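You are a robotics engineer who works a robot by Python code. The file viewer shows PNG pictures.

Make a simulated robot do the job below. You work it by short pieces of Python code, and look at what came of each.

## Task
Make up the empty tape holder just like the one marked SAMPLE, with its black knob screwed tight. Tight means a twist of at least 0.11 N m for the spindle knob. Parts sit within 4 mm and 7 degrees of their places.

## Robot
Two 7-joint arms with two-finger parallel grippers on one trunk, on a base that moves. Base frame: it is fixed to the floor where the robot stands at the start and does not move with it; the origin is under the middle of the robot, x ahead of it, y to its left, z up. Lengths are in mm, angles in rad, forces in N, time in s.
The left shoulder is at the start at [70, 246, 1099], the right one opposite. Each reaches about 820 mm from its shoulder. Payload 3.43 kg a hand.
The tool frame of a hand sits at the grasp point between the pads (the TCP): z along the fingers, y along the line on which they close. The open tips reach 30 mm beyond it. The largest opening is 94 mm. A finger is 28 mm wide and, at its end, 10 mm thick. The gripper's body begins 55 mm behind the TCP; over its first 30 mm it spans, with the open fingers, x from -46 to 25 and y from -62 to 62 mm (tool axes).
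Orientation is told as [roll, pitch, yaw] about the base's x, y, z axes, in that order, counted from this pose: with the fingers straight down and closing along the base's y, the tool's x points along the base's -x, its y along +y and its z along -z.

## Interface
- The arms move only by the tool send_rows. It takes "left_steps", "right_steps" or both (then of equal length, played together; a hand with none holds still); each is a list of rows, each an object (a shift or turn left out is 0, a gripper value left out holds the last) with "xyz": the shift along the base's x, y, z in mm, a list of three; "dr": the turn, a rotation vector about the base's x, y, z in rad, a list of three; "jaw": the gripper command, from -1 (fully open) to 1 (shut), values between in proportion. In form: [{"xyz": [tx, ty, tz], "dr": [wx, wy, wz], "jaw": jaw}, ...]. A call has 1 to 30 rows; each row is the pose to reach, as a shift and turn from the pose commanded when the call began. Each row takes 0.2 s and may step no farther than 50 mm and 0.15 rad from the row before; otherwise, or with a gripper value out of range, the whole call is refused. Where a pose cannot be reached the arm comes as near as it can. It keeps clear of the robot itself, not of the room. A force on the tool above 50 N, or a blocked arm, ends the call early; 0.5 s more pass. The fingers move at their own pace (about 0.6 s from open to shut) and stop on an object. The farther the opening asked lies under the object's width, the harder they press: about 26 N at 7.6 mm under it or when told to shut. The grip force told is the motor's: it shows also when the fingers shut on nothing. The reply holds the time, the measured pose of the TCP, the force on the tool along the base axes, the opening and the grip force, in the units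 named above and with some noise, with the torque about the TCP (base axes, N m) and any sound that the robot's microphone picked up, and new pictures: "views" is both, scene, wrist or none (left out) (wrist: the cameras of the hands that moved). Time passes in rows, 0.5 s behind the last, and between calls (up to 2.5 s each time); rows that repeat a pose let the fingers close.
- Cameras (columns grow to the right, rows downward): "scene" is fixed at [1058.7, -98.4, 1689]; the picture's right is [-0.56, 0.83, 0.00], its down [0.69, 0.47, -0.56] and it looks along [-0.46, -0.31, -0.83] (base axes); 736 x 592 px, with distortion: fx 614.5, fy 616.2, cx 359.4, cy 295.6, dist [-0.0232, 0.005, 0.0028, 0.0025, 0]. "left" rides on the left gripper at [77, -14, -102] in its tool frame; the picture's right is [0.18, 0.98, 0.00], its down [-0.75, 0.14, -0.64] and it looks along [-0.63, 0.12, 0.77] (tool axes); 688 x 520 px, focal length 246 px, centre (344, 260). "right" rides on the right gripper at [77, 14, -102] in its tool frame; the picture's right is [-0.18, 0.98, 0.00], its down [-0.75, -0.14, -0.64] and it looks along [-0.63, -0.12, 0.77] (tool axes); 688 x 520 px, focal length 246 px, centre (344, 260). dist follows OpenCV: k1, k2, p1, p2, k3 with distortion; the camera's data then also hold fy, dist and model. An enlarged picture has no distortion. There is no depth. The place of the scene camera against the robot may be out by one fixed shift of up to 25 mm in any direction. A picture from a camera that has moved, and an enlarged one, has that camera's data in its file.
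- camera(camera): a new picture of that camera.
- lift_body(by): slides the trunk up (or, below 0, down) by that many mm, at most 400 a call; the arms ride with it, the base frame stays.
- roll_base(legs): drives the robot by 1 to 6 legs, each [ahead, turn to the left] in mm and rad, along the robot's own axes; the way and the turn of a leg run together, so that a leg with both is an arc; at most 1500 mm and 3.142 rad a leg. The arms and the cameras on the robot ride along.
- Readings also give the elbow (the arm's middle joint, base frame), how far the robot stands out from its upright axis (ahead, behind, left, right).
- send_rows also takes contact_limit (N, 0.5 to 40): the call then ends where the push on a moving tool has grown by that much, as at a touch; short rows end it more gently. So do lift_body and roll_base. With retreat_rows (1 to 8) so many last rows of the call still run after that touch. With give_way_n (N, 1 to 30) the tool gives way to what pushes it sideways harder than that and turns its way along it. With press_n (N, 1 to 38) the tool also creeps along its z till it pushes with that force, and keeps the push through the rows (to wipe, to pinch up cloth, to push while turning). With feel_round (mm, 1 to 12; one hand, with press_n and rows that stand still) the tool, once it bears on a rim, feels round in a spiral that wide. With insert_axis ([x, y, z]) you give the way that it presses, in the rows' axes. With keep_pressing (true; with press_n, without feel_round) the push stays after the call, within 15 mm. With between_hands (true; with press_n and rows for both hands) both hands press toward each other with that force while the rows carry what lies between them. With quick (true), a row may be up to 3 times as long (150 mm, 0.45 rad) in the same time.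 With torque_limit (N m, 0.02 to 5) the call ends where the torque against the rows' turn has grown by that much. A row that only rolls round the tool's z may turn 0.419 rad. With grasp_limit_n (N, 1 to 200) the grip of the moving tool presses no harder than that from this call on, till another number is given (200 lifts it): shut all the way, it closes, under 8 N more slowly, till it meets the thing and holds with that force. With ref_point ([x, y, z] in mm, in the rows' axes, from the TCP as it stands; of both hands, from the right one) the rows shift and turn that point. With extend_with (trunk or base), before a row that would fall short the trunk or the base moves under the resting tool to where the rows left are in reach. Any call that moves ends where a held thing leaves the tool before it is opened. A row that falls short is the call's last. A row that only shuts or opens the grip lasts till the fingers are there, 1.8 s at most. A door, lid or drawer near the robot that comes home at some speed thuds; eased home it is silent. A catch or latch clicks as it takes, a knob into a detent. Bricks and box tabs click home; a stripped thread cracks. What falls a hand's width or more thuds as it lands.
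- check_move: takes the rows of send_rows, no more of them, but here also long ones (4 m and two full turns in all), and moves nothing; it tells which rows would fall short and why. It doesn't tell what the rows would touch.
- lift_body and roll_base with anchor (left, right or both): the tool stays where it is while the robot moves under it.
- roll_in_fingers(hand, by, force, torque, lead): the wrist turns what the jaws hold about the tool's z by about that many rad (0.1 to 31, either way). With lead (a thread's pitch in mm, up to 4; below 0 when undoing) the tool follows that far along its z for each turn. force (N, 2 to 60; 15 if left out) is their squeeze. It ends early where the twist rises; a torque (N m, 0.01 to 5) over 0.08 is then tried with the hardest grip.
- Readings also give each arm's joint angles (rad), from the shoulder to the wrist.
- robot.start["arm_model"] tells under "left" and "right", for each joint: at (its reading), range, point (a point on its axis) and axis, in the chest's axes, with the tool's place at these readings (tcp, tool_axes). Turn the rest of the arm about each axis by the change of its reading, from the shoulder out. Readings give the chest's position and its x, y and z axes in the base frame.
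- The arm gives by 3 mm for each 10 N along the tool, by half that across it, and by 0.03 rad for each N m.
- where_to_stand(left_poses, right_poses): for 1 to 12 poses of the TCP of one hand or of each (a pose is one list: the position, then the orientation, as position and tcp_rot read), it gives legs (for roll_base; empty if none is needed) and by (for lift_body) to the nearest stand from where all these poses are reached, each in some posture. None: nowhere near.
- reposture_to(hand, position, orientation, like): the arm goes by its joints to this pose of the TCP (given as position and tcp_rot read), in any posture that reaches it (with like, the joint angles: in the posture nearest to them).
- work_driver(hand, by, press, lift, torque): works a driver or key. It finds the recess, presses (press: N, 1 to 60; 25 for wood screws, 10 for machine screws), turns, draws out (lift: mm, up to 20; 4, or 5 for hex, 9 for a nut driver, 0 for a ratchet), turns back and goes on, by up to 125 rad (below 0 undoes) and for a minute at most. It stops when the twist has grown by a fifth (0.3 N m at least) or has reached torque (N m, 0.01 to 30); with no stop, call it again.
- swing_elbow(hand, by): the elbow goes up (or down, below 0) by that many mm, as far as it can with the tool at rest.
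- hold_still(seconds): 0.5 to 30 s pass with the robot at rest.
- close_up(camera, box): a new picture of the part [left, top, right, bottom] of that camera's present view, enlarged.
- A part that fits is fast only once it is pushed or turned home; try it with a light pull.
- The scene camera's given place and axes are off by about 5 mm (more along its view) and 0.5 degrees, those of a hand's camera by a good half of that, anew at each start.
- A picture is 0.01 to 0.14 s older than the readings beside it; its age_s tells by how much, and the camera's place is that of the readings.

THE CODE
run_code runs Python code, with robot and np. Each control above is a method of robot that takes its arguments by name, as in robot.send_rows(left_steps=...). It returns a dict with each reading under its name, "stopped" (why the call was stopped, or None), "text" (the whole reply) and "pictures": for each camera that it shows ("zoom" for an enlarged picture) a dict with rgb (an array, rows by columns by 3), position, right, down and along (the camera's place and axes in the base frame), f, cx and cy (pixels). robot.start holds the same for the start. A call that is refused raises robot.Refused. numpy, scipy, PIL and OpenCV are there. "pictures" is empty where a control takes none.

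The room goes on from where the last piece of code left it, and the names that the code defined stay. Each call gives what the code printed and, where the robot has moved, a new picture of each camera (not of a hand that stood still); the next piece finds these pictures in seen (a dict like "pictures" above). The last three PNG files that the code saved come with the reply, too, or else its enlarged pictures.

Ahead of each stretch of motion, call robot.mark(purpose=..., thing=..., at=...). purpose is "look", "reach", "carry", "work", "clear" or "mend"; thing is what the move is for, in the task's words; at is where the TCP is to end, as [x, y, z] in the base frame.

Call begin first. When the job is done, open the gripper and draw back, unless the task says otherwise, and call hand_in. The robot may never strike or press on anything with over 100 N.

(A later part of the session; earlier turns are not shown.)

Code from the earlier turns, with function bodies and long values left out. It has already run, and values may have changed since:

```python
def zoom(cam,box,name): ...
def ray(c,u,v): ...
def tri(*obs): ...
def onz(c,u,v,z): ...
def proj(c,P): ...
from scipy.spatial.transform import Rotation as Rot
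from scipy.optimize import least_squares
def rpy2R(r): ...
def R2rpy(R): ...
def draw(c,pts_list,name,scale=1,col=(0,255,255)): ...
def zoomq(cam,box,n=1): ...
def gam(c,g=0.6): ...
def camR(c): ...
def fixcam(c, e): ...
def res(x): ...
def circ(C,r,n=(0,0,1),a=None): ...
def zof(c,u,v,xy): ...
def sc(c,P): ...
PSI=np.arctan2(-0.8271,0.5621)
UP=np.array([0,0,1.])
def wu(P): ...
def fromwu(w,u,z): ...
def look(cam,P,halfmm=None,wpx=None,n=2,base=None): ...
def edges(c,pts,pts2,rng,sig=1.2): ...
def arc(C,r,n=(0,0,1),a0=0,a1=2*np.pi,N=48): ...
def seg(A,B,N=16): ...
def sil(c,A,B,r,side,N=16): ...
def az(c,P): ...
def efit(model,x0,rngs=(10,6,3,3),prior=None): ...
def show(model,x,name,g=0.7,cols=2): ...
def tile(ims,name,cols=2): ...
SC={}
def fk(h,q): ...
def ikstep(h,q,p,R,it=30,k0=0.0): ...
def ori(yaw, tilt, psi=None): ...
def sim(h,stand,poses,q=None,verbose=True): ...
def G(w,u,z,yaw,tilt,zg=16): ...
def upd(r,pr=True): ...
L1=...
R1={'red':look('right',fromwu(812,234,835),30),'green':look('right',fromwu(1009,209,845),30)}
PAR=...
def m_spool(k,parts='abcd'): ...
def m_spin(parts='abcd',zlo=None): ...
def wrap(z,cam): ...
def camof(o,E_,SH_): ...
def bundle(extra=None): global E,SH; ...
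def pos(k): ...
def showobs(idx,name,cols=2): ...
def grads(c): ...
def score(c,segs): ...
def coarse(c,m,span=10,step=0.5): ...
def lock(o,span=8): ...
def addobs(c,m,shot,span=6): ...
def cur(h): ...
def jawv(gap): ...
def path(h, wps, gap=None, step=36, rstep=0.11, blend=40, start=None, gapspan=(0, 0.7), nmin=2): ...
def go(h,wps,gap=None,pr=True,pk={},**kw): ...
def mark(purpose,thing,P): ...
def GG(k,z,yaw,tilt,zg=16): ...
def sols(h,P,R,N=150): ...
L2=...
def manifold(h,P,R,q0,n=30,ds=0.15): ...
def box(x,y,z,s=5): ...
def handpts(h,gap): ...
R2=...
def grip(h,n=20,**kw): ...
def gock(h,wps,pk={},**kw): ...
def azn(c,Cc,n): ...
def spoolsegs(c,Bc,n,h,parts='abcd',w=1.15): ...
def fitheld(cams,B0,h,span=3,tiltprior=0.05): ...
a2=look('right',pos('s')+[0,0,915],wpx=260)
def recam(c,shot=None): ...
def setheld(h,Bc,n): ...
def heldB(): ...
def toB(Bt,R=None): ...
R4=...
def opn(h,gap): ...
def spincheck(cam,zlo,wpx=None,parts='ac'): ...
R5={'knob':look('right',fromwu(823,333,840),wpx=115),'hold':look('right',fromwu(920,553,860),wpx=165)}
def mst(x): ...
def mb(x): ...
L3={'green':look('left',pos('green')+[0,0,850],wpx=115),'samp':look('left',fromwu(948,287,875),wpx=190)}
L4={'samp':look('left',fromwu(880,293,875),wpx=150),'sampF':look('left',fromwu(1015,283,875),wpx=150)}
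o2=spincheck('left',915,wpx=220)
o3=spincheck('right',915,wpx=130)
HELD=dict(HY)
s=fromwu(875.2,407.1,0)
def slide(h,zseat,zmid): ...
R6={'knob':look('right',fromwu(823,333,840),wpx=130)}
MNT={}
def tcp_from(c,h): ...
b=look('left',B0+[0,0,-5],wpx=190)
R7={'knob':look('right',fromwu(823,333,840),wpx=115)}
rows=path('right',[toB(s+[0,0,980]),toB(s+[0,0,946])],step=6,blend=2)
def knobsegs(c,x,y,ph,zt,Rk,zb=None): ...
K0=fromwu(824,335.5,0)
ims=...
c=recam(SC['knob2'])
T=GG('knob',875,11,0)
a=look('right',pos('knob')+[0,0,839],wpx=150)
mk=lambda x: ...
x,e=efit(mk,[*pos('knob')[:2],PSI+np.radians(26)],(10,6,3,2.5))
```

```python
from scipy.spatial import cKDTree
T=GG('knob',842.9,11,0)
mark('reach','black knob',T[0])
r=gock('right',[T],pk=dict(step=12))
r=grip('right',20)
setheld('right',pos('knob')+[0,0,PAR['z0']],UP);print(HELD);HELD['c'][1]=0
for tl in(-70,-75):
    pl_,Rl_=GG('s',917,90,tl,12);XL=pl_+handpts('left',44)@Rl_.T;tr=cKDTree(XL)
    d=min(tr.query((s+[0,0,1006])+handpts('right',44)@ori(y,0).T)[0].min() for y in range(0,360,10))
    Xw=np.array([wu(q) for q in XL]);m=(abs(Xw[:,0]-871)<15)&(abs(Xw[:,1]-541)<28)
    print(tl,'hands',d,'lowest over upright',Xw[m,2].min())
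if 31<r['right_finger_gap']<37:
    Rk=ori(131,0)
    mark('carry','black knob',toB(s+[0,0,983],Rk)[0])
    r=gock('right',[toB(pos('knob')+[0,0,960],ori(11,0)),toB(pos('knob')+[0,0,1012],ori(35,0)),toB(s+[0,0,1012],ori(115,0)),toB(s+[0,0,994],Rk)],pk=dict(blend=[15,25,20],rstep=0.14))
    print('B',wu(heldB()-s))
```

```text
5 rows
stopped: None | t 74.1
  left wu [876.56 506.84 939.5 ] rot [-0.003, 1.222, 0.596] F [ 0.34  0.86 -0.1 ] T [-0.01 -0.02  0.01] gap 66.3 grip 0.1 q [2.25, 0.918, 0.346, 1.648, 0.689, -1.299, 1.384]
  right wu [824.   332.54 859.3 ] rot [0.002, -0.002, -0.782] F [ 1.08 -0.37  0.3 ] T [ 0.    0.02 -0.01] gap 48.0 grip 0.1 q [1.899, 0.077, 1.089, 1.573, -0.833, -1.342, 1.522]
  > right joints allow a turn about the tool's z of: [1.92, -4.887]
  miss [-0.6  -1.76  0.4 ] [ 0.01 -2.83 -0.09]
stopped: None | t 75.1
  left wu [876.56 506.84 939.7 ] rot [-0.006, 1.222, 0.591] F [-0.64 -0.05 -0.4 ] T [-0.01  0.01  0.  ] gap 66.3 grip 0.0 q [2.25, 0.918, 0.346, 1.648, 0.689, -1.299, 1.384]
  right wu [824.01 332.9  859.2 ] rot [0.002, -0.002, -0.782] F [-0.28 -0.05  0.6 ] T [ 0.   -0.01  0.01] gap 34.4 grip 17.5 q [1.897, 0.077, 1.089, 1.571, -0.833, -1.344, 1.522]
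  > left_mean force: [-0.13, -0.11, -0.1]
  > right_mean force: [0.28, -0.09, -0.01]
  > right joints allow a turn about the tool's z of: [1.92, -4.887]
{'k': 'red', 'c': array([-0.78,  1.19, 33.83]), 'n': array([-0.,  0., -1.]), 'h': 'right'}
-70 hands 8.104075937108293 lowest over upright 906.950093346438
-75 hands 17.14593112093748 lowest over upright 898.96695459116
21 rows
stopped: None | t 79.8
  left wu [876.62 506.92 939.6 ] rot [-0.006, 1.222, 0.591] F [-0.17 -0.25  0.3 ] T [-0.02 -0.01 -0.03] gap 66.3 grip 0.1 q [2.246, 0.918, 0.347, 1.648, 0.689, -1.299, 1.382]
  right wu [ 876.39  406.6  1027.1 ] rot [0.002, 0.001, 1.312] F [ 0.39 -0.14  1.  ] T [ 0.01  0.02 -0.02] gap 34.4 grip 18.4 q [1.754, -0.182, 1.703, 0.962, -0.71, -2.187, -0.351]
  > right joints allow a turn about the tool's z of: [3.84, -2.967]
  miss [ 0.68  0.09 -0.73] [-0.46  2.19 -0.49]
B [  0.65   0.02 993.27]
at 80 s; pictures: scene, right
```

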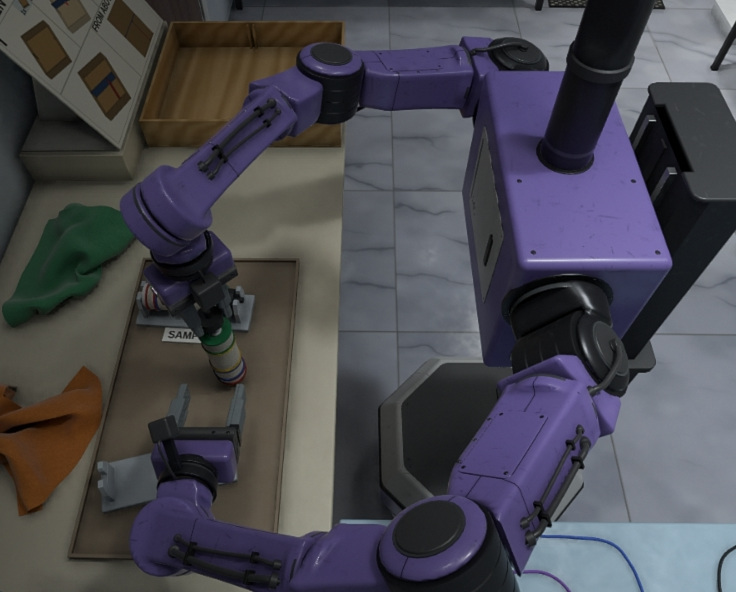

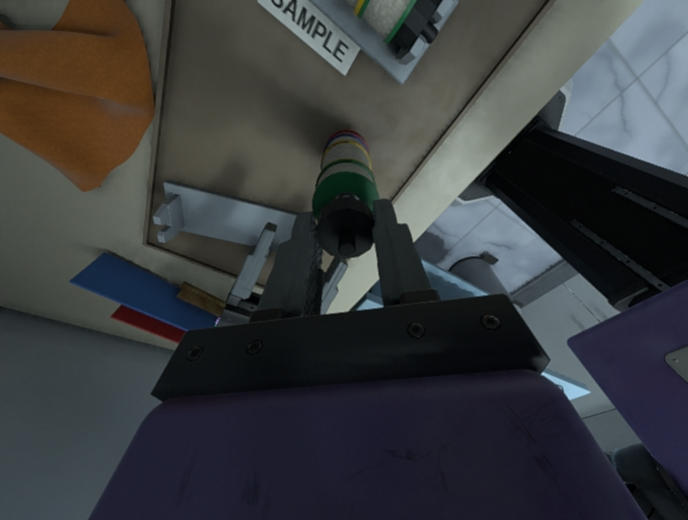

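```python
def handpts2(h,gap):
    P=handpts(h,gap);m=(P[:,2]<=-110)&(abs(P[:,0])<=42)&(abs(P[:,1])<=42);rr=np.hypot(P[:,0],P[:,1]);k=m&(rr>42);P[k,:2]*=(42/rr[k])[:,None];return P
for yw,tl in((90,-75),(100,-77),(105,-77),(110,-78)):
    pl_,Rl_=GG('s',916.6,yw,tl,16);XL=pl_+handpts2('left',44)@Rl_.T;tr=cKDTree(XL)
    d=min(tr.query((s+[0,0,1006])+handpts2('right',44)@ori(y,0).T)[0].min() for y in range(0,360,10))
    up=fromwu(872,542,0)+box((-4,4),(-19,19),(870,890),3)@Rot.from_euler('z',PSI+np.radians(14.5)).as_matrix().T
    print(yw,tl,'hands',round(d,1),'upright',round(tr.query(up)[0].min(),1))
HK=dict(HELD)
T=G(875.2,407.1,916.6,103,-76)
mark('reach','spindle with the tape rolls',T[0])
r=gock('left',[G(866,448,924,103,-76),T],pk=dict(step=16,blend=20))
a=look('left',s+[0,0,930],wpx=260);b=look('scene',s+[0,0,915],50)
print('tcp by camera',wu(tcp_from(a['raw'],'left')[0]))
tile([gam(a)['rgb'],gam(b)['rgb']],'a.png')
```

```text
90 -75 hands 18.5 upright 9.9
100 -77 hands 23.3 upright 5.7
105 -77 hands 23.4 upright 11.8
110 -78 hands 25.8 upright 20.3
8 rows
stopped: None | t 81.7
  left wu [871.9  422.59 920.6 ] rot [0.007, 1.328, 0.827] F [-0.34 -0.5   0.2 ] T [-0.    0.06 -0.03] gap 66.3 grip 0.0 q [2.112, 0.956, 0.501, 1.894, 0.824, -0.81, 1.019]
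  right wu [ 876.53  406.63 1026.9 ] rot [0.002, 0.001, 1.312] F [0.17 0.61 0.1 ] T [-0.01  0.03  0.  ] gap 34.4 grip 18.4 q [1.752, -0.183, 1.703, 0.96, -0.71, -2.187, -0.351]
  > left joints allow a turn about the tool's z of: [5.061, -2.094]
  miss [0.19 0.36 0.13] [ 0.01  2.29 -3.59]
tcp by camera [871.93 422.94 921.84]
at 82 s; pictures: scene, left, a.png
```

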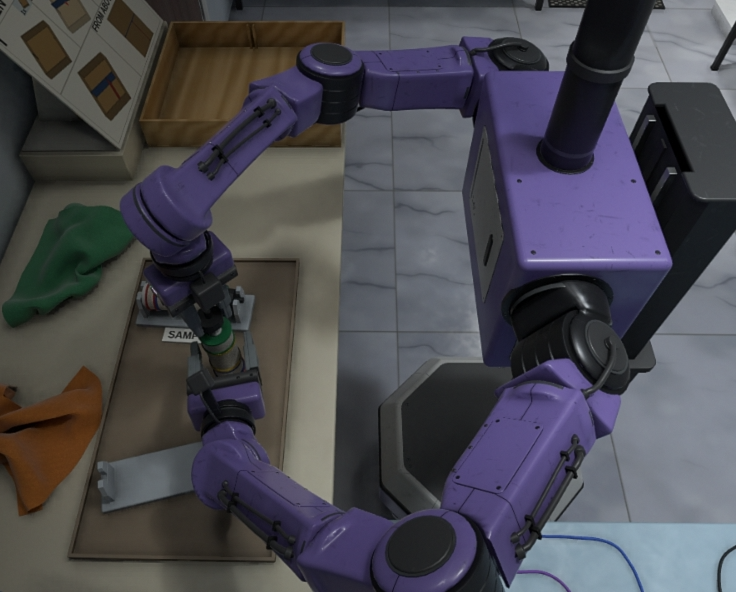

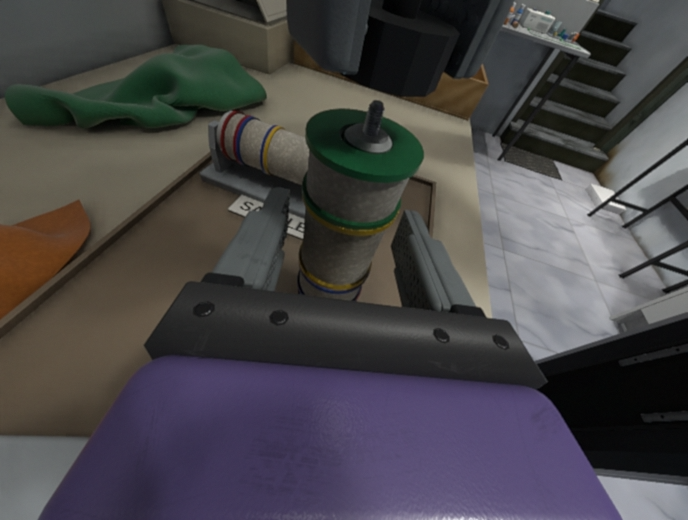

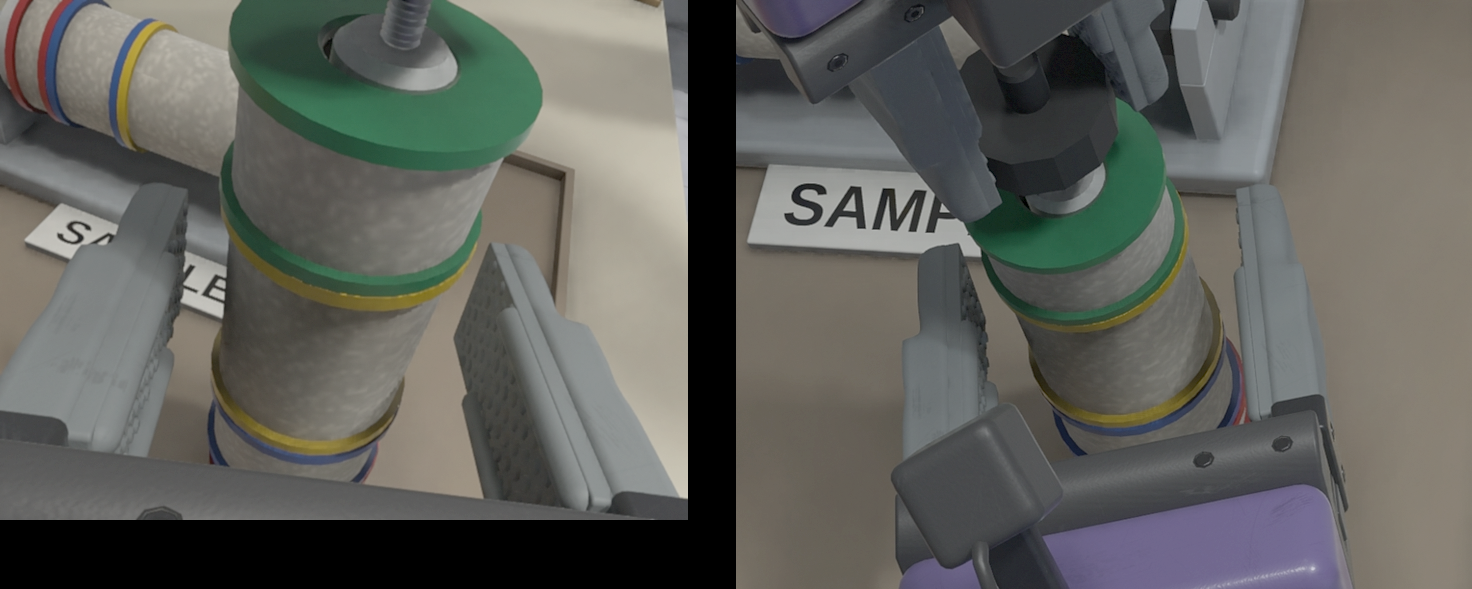

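```python
r=grip('left',26)
a=look('left',s+[0,0,990],wpx=190,n=3);b=look('scene',s+[0,0,990],30,n=3);c=look('right',s+[0,0,990],wpx=150,n=3)
tile([gam(a,.5)['rgb'],gam(b,.5)['rgb'],gam(c,.5)['rgb']],'a.png')
print(wu(tcp_from(a['raw'],'left')[0]),wu(tcp_from(c['raw'],'right')[0]))
```

```text
stopped: None | t 82.7
  left wu [871.88 422.73 920.5 ] rot [0.007, 1.328, 0.826] F [-0.14  0.33  0.4 ] T [-0.02  0.04 -0.01] gap 46.9 grip 26.1 q [2.11, 0.958, 0.501, 1.892, 0.824, -0.812, 1.019]
  right wu [ 876.31  406.66 1026.9 ] rot [0.002, 0.001, 1.312] F [-0.11  0.56 -0.2 ] T [-0.03 -0.01  0.  ] gap 34.4 grip 17.7 q [1.752, -0.183, 1.703, 0.96, -0.71, -2.187, -0.351]
  > left_mean force: [-0.24, -0.18, -0.06]
  > right_mean force: [-0.04, -0.12, 0.03]
  > left joints allow a turn about the tool's z of: [5.061, -2.094]
[871.9  423.12 921.82] [ 877.86  406.11 1027.08]
at 83 s; pictures: scene, left, a.png
```

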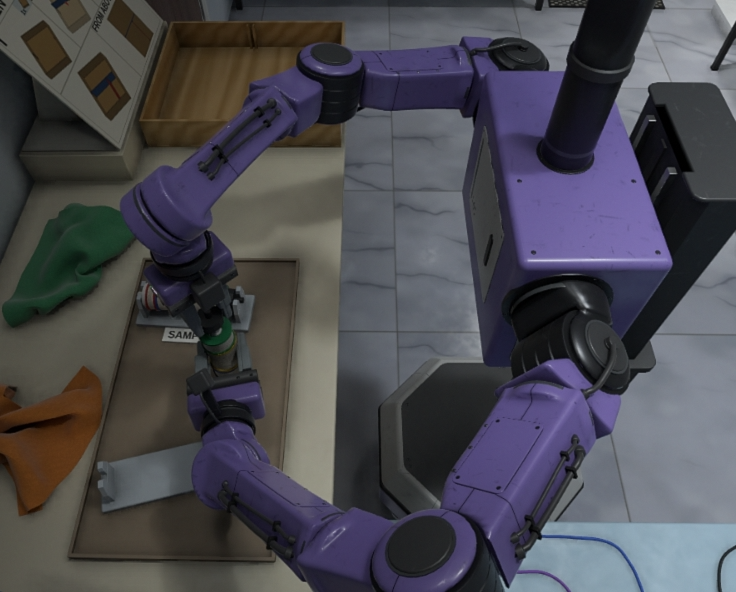

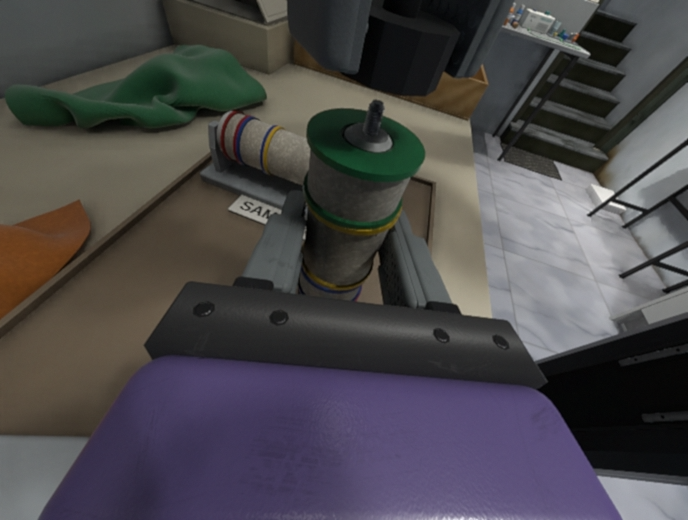

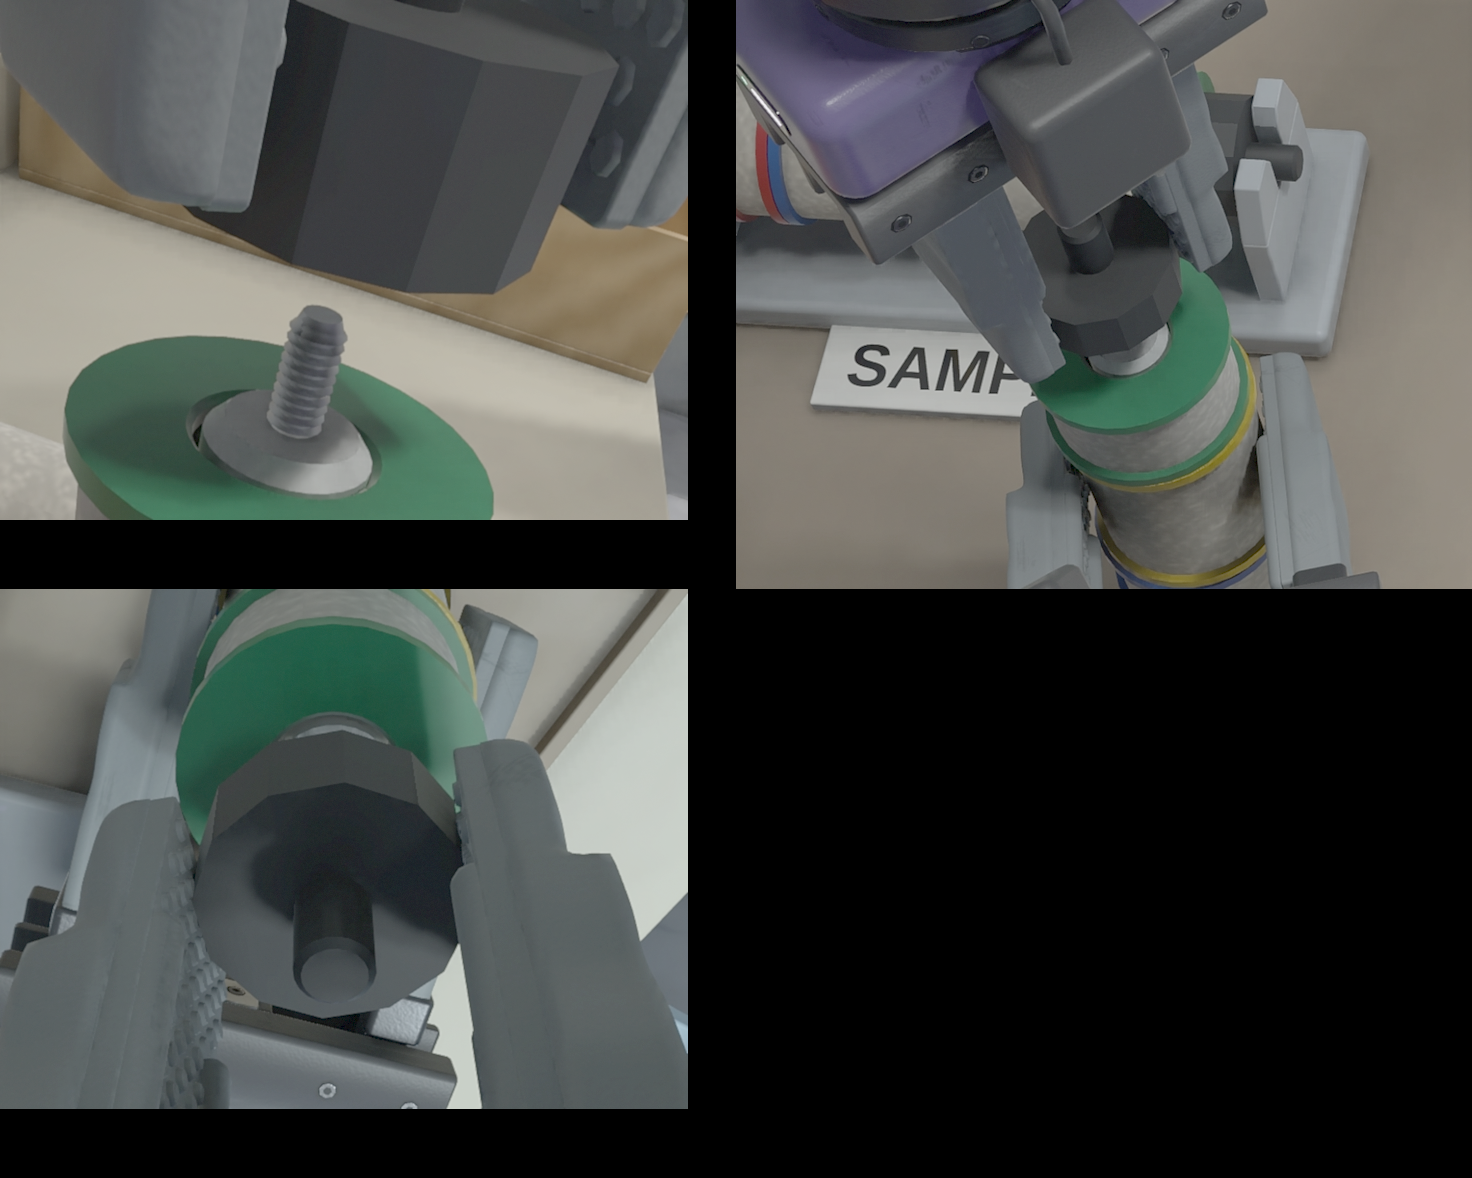

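```python
def kv(x,k,dz): return np.array([x[0]+18.05*np.cos(x[3]+k*np.pi/6),x[1]+18.05*np.sin(x[3]+k*np.pi/6),x[2]+dz])
def fitknob(obs,x0,zprior=None):
    x=np.array(x0,float)
    for it in range(3):
        ks=[min(range(12),key=lambda k:np.linalg.norm(proj(c,kv(x,k,dz))-[u,v])+(0 if not front or (kv(x,k,0)-x[:3])@(c['position']-x[:3])>0 else 1e3)) for c,dz,u,v,front in obs]
        f=lambda x:np.concatenate([proj(c,kv(x,k,dz))-[u,v] for (c,dz,u,v,_),k in zip(obs,ks)]+([[(x[2]-zprior)/0.05]] if zprior else []))
        so=least_squares(f,x);x=so.x
    print('knob',wu(x[:3]),np.degrees(x[3]-PSI)%30,'res',abs(so.fun).max().round(1));return x
x0=[*s[:2],993.3,PSI+np.radians(26)]
oa=[(a,0,u,v,1) for u,v in((293,264),(409,291),(493,293),(532,270))]+[(a,14,u,v,1) for u,v in((349,22),(483,62),(578,72),(617,62))]
xa=fitknob(oa,x0)
ob=[(b,0,u-736,v,1) for u,v in((1095,349),(1132,345),(1163,324))]+[(b,14,u-736,v,1) for u,v in((1085,321),(1122,316),(1154,296))]
xb=fitknob(ob,x0,993.2)
oc=[(c,0,u,v-589,1) for u,v in((277,741),(345,733),(411,752))]+[(c,14,u,v-589,0) for u,v in((271,796),(345,783),(417,806),(325,1018),(269,1004),(386,1011))]
xc=fitknob(oc,x0);xc=fitknob(oc,x0,993.2)
aa=az(a,s)
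mg=lambda x:[(a,arc([x[0],x[1],x[2]],23.85,a0=aa+1.5,a1=aa+2*np.pi-1.5))]
xg,e=efit(mg,[*s[:2],971],(14,8,4,3));print('green top L',wu(xg),e)
ms=lambda x:[(a,arc([x[0],x[1],x[2]],9.5,a0=aa-1.7,a1=aa+1.7,N=24))]+[(a,sil(a,[x[0],x[1],x[2]+3],[x[0],x[1],x[2]+10],2.8,sd,8)) for sd in(-1,1)]+[(a,arc([x[0],x[1],x[3]],2.1,a0=aa+1.5,a1=aa+4.8,N=8))]+[(a,arc([x[0],x[1],x[4]],x[5],a0=aa-1.5,a1=aa+1.5,N=16))]
xs,e=efit(ms,[*xg[:2],xg[2]+0.3,xg[2]+13.2,xg[2]+2.3,7.5],(8,5,4,3));print('shaft L',wu(xs[:3]),xs[3:],e)
ab=az(b,s);mb=lambda x:[(b,arc([x[0],x[1],971.3],9.5,a0=ab-1.2,a1=ab+1.5,N=16))]
xsb,e=efit(mb,s[:2],(4,3,2));print('shaft scene',wu([*xsb,0]),e)
mgb=lambda x:[(b,arc([x[0],x[1],971-3.1],23.85,a0=ab-1.2,a1=ab+1.4,N=24))]
xgb,e=efit(mgb,s[:2],(4,3,2));print('green scene',wu([*xgb,0]),e)
ac=az(c,s);mgc=lambda x:[(c,arc([x[0],x[1],971],23.85,a0=ac-1.4,a1=ac+1.3,N=30))]
xgc,e=efit(mgc,s[:2]+(xc[:2]-xb[:2]),(5,3,2));print('green right',wu([*xgc,0]),e)
tile([draw(gam(a,.5),[q[0] for _,q in mg(xg)+ms(xs)],None),draw(gam(b,.5),[q[0] for _,q in mb(xsb)+mgb(xgb)],None),draw(gam(c,.5),[q[0] for _,q in mgc(xgc)],None)],'a.png')
```

```text
knob [877.23 405.18 993.59] 26.678414062451623 res 3.4
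knob [874.63 405.09 993.2 ] 23.99102371960546 res 6.5
knob [876.48 407.88 990.73] 26.52498107525427 res 7.7
knob [877.22 406.69 993.14] 26.5378597784067 res 9.1
green top L [876.63 406.34 972.11] 0.16346477193833067
shaft L [876.22 406.94 972.3 ] [985.12 974.34   7.5 ] 0.2521453916752535
shaft scene [875.26 406.71   0.  ] 0.03356333702926613
green scene [875.76 406.27   0.  ] 0.031603381076331906
green right [878.07 408.26   0.  ] 0.27833556077208144
at 83 s; pictures: a.png
```

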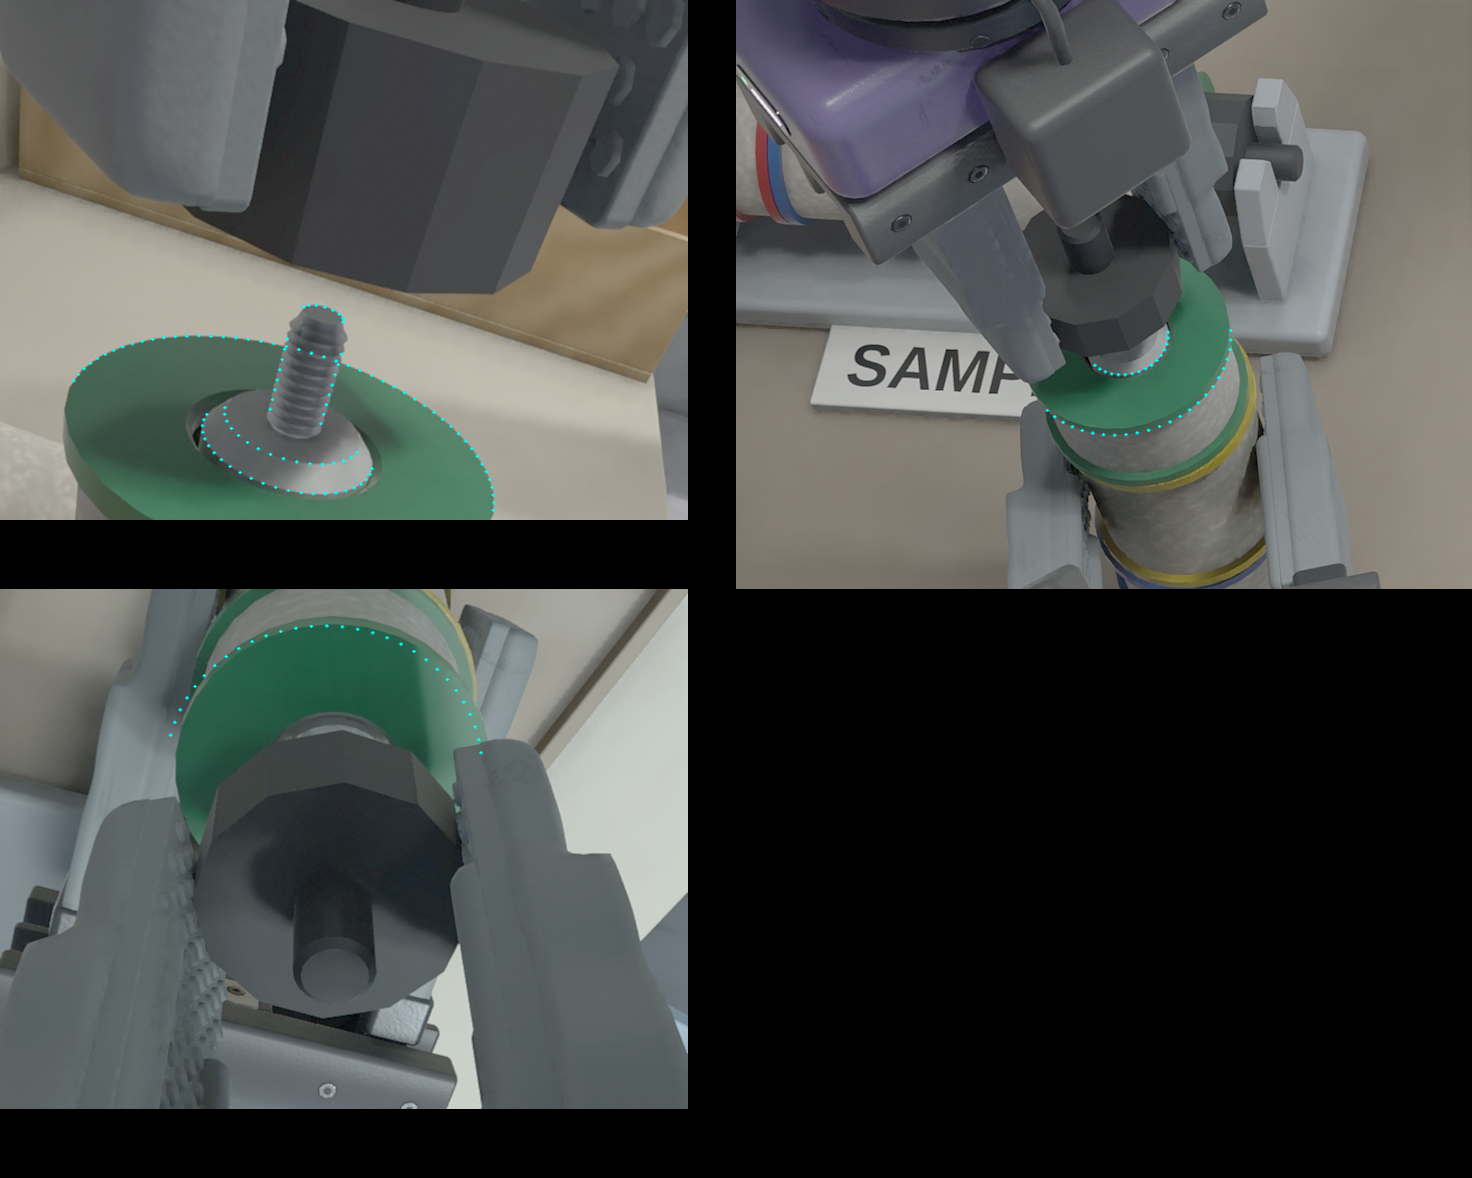

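```python
def fitknob2(obs,x0,zprior=None,hprior=None,Rk=18.0):
    x=np.array(list(x0)+[13.5],float)
    kv2=lambda x,k,top: np.array([x[0]+Rk*np.cos(x[3]+k*np.pi/6),x[1]+Rk*np.sin(x[3]+k*np.pi/6),x[2]+(x[4] if top else 0)])
    for it in range(3):
        ks=[min(range(12),key=lambda k:np.linalg.norm(proj(c,kv2(x,k,dz))-[u,v])+(0 if not front or (kv2(x,k,0)-x[:3])@(c['position']-x[:3])>0 else 1e3)) for c,dz,u,v,front in obs]
        f=lambda x:np.concatenate([proj(c,kv2(x,k,dz))-[u,v] for (c,dz,u,v,_),k in zip(obs,ks)]+([[(x[2]-zprior)/0.05]] if zprior else [])+([[(x[4]-hprior)/0.02]] if hprior else []))
        so=least_squares(f,x);x=so.x
    print('knob',wu(x[:3]),round(np.degrees(x[3]-PSI)%30,1),'h',round(x[4],2),'res',abs(so.fun).max().round(1));return x
k2=recam(R2['knob'],'R2')
fitknob2([(k2,0,u,v,1) for u,v in((142,162),(213,103),(323,43),(441,9),(527,12))]+[(k2,1,u,v,1) for u,v in((171,297),(237,238),(352,184),(472,158),(558,158))],[*pos('knob')[:2],825.4,PSI+np.radians(26)])
xa=fitknob2(oa,x0);xb=fitknob2(ob,x0,993.2);xc=fitknob2(oc,x0)
mgc=lambda x:[(c,arc([x[0],x[1],x[2]],23.85,a0=ac-1.5,a1=ac+1.5,N=30))]
xgc,e=efit(mgc,[*fromwu(877.5,409,0)[:2],969],(6,4,3,2));print('green right',wu(xgc),e)
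show(mgc,xgc,'a.png',g=.5)
```

```text
knob [825.86 335.17 824.81] 26.0 h 13.92 res 5.6
knob [877.09 404.39 993.33] 26.2 h 14.18 res 3.2
knob [874.88 404.58 993.2 ] 24.0 h 12.16 res 5.5
knob [876.36 408.08 989.8 ] 26.5 h 14.7 res 7.4
green right [876.65 409.2  966.09] 0.8453764731199098
at 83 s; pictures: a.png
```

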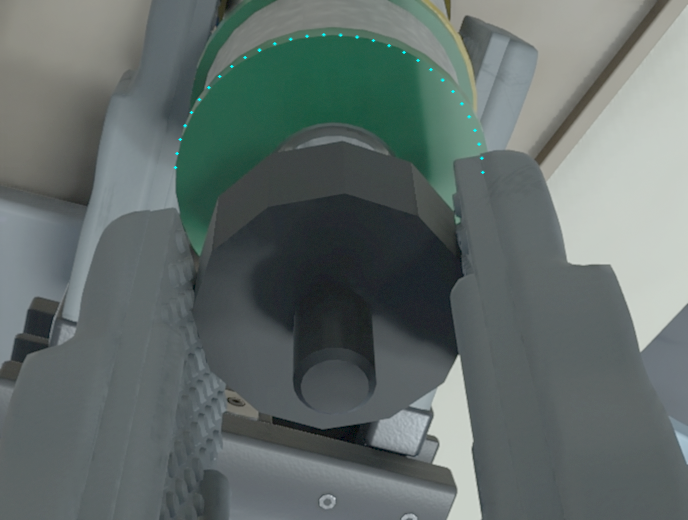

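```python
def knobmodel(c,x,keep,h=14,Rk=18.0,pin=True,n=UP,sel=None):
    C0=np.array(x[:3]);o=[]
    V=[C0+Rk*np.array([np.cos(x[3]+k*np.pi/6),np.sin(x[3]+k*np.pi/6),0]) for k in range(13)]
    fr=[((V[k]+V[k+1])/2-C0)@(c['position']-(V[k]+V[k+1])/2)>0 for k in range(12)];vis=[]
    for k in range(12):
        A,Bv=V[k],V[k+1];A2,B2=A+(Bv-A)*.15,A+(Bv-A)*.85
        o+=[seg(A2+h*UP,B2+h*UP,5),seg(A2,B2,5),seg(A+2*UP,A+(h-2)*UP,5)];vis+=[True,fr[k],fr[k] or fr[k-1]]
    for sd in(-1,1): o.append(sil(c,C0+(h+2)*UP,C0+(h+10)*UP,5,sd,5));vis.append(pin)
    if sel is None: return [i for i,(q,v) in enumerate(zip(o,vis)) if v and keep(*proj(c,q[0]).mean(0))]
    return [(c,o[i]) for i in sel]
ims=[]
for nm,cc,xi,keep,zp in(('L',a,xa[:4],lambda u,v:(u>285 or v>215) and v>0,None),('S',b,np.r_[fromwu(875.5,405.8,993.2),xa[3]],lambda u,v:v>235 and u>320,993.2),('R',c,xc[:4],lambda u,v:205<u<452,None)):
    sel=knobmodel(cc,xi,keep);cg=gam(cc,.5);cg.pop('_sm',None)
    mk=lambda x:knobmodel(cg,x,keep,sel=sel)
    x,e=efit(mk,xi,(6,4,3,3),prior=(lambda x:(x[2]-zp)*20) if zp else None);print(nm,wu(x[:3]),np.degrees(x[3]-PSI)%30,e);ims+=show(mk,x,None,g=1)
tile(ims,'a.png')
```

```text
L [877.   405.25 993.58] 25.79211402154875 0.47391203454556957
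S [876.04 406.13 993.2 ] 25.769100377914924 0.22644840301511993
R [877.31 407.21 992.02] 26.260475110474857 0.29102673052811245
at 83 s; pictures: a.png
```

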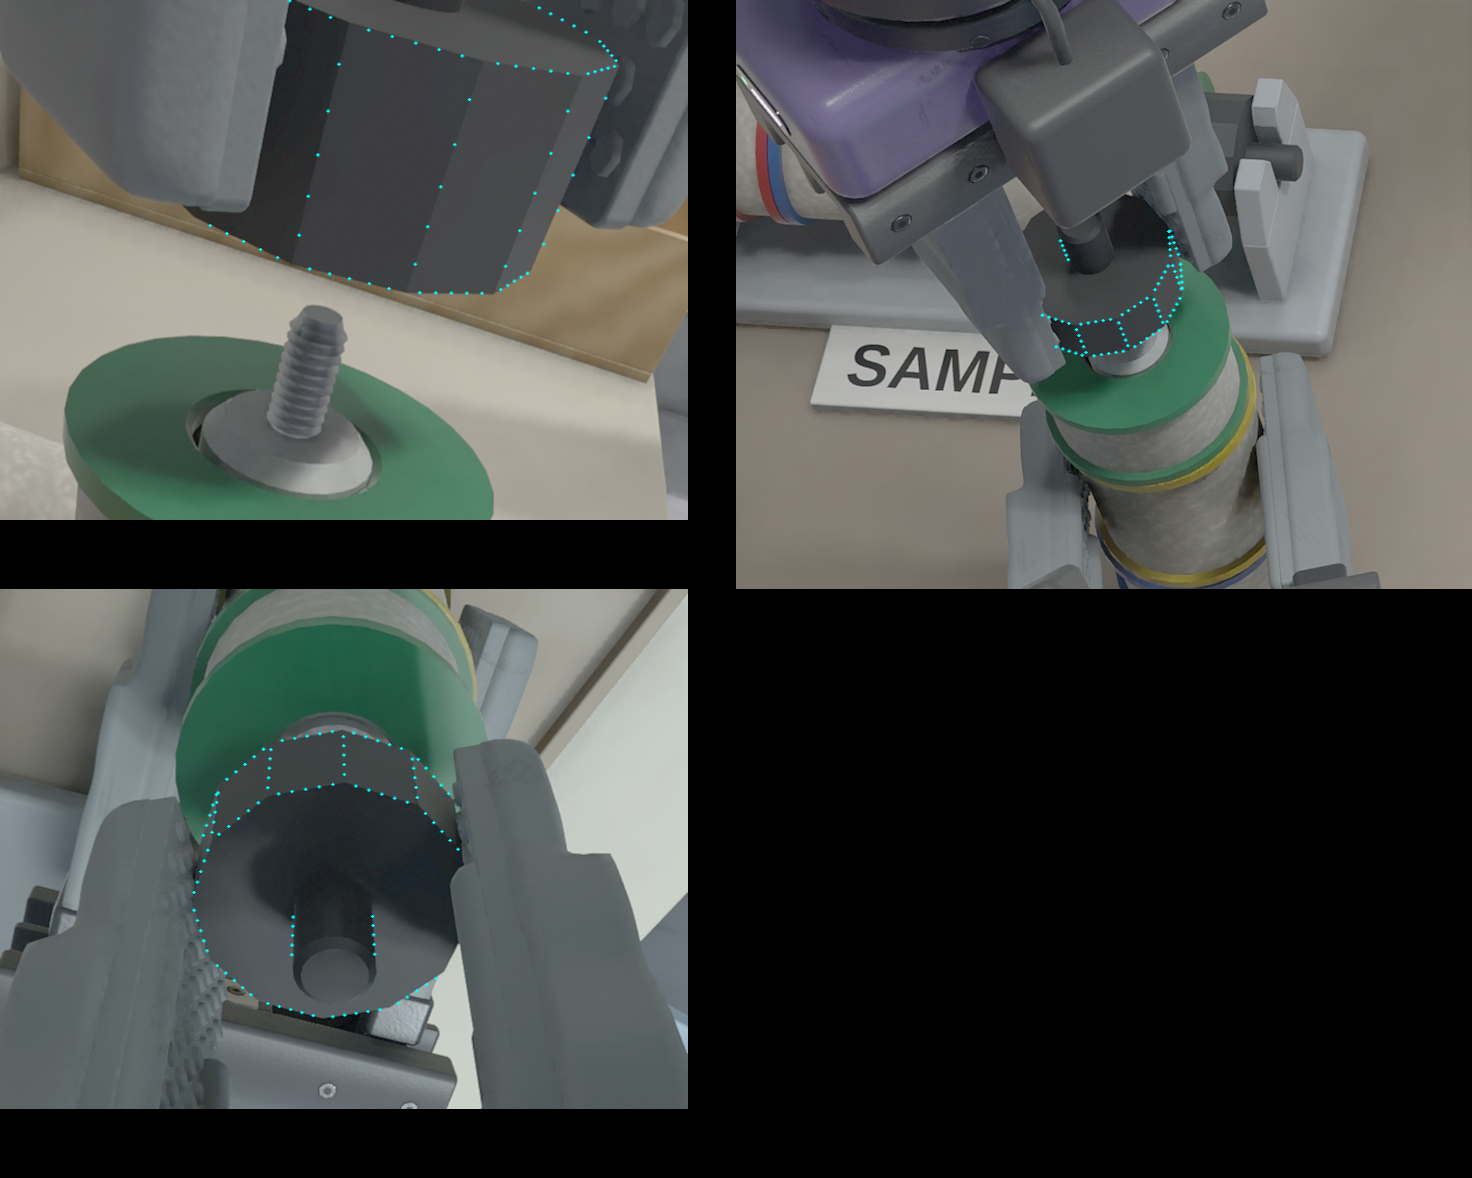

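```python
HELD=dict(HK);setheld('right',s+fromwu(0.8,-1.0,993.0),UP)
mark('carry','black knob',toB(s+[0,0,980])[0])
r=gock('right',[toB(s+[0,0,989]),toB(s+[0,0,973])],pk=dict(step=1.6,blend=1),contact_limit=3)
print('B',wu(heldB()-s))
def knobgap(name='a.png'):
    a=look('left',s+[0,0,985],wpx=190,n=2);b=look('scene',s+[0,0,960],30,n=2)
    tile([gam(a,.5)['rgb'],gam(b,.5)['rgb']],name);return a,b
a,b=knobgap()
```

```text
15 rows
stopped: stopped in row 14 (right hand): the force on the tool changed by as much as was asked; the commanded pose now lies on the row's line, as far along as the tool got | t 86.0
  left wu [872.13 422.92 920.5 ] rot [0.0, 1.33, 0.82] F [0.28 0.41 0.8 ] T [-0.01 -0.02  0.01] gap 46.9 grip 25.6 q [2.11, 0.958, 0.503, 1.892, 0.824, -0.81, 1.018]
  right wu [ 875.06  406.78 1012.4 ] rot [0.004, 0.0, 1.312] F [ 0.53 -0.12  0.2 ] T [-0.01  0.04 -0.02] gap 34.4 grip 17.6 q [1.731, -0.176, 1.682, 0.981, -0.74, -2.147, -0.365]
  > right joints allow a turn about the tool's z of: [3.84, -2.967]
  > stopped in row 14 (right hand): the force on the tool changed by as much as was asked; the commanded pose now lies on the row's line, as far along as the tool got
  miss [-0.45 -0.88  5.5 ] [ 1.48  1.68 -0.  ]
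B [ -0.52  -0.9  978.5 ]
at 86 s; pictures: scene, right, a.png
```

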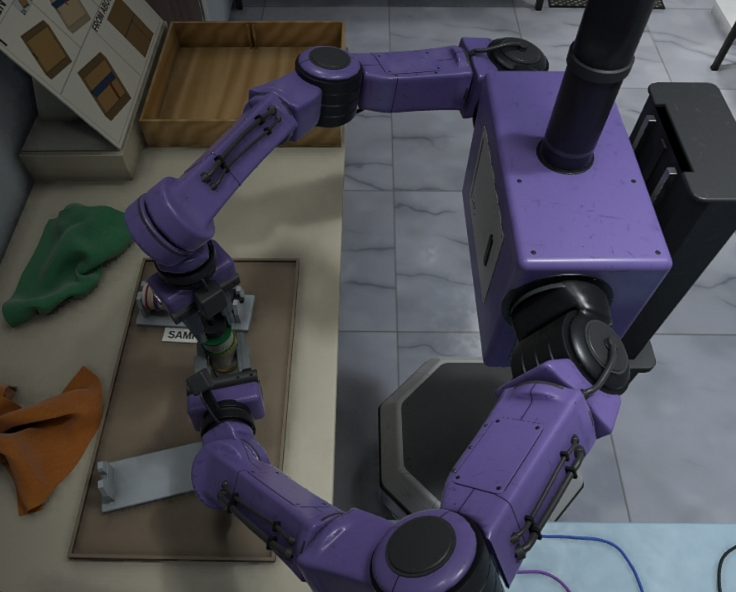

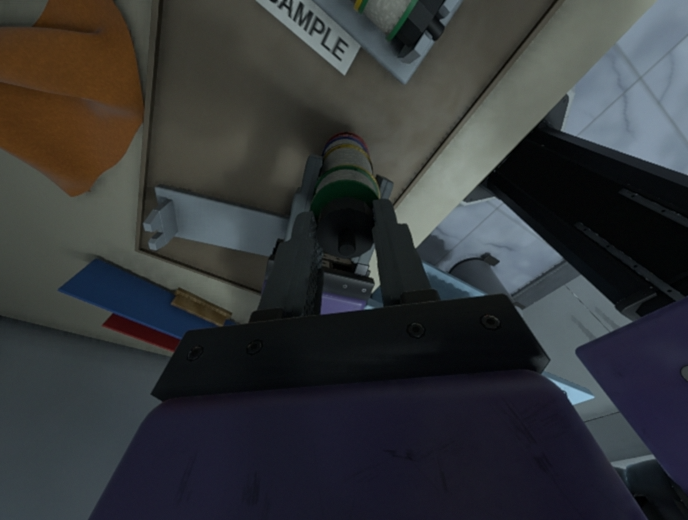

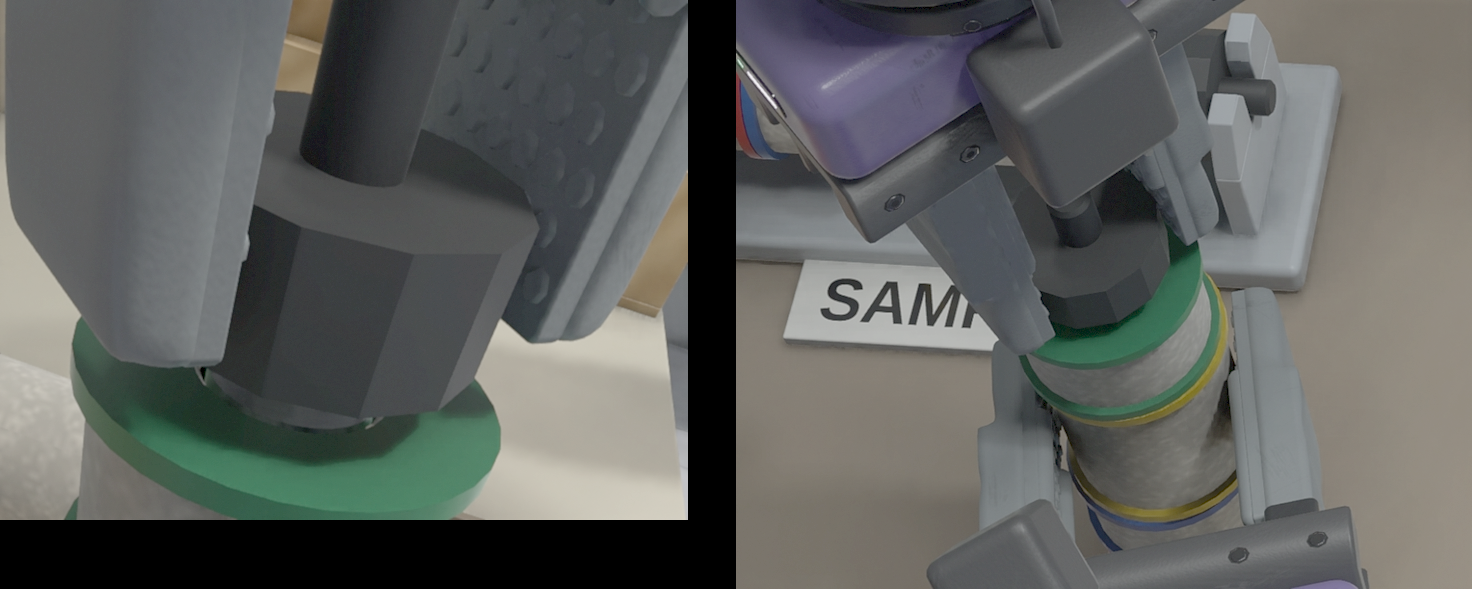

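```python
mark('work','spindle with the tape rolls',cur('left')[0])
r=upd(robot.send_rows(left_steps=[{}]*5,press_n=18,insert_axis=[0,0,-1],keep_pressing=True))
def turnrows(ang,step=0.35):
    n=int(np.ceil(abs(ang)/step));return [{'dr':[0,0,-ang*(k+1)/n]} for k in range(n)]
if not r['stopped']:
    mark('work','black knob',cur('right')[0]-[0,0,0.6])
    r=upd(robot.send_rows(right_steps=turnrows(np.radians(180),0.3),press_n=4,torque_limit=0.15))
    print('B',wu(heldB()-s))
a,b=knobgap()
```

```text
stopped: None | t 87.2
  left wu [870.8  423.46 920.4 ] rot [-0.025, 1.336, 0.793] F [-1.63  0.99 17.9 ] T [ 0.03 -0.09  0.01] gap 46.9 grip 26.3 q [2.1, 0.958, 0.508, 1.885, 0.829, -0.819, 1.011]
  right wu [ 874.15  407.4  1012.4 ] rot [-0.002, 0.004, 1.309] F [ 2.17  0.34 -1.8 ] T [-0.04 -0.08 -0.03] gap 34.4 grip 18.0 q [1.73, -0.175, 1.681, 0.986, -0.747, -2.142, -0.365]
  > left_mean force: [1.3, 0.87, 15.13]
  > right_mean force: [1.02, -1.18, -0.93]
  > left joints allow a turn about the tool's z of: [5.061, -2.094]
stopped: None | t 90.0
  left wu [871.08 423.15 920.3 ] rot [-0.011, 1.338, 0.809] F [ 0.4   1.66 19.  ] T [-0.04  0.04  0.  ] gap 46.9 grip 25.9 q [2.098, 0.956, 0.51, 1.883, 0.831, -0.82, 1.014]
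  right wu [ 874.46  407.67 1011.9 ] rot [0.005, 0.002, -1.825] F [0.37 1.08 2.7 ] T [ 0.18 -0.21  0.01] gap 34.4 grip 18.3 q [2.238, -0.326, 0.873, 0.984, -0.028, -1.604, 2.26]
  > right joints allow a turn about the tool's z of: [0.0, -6.109]
B [ -0.38   1.23 978.  ]
at 90 s; pictures: scene, right, a.png
```

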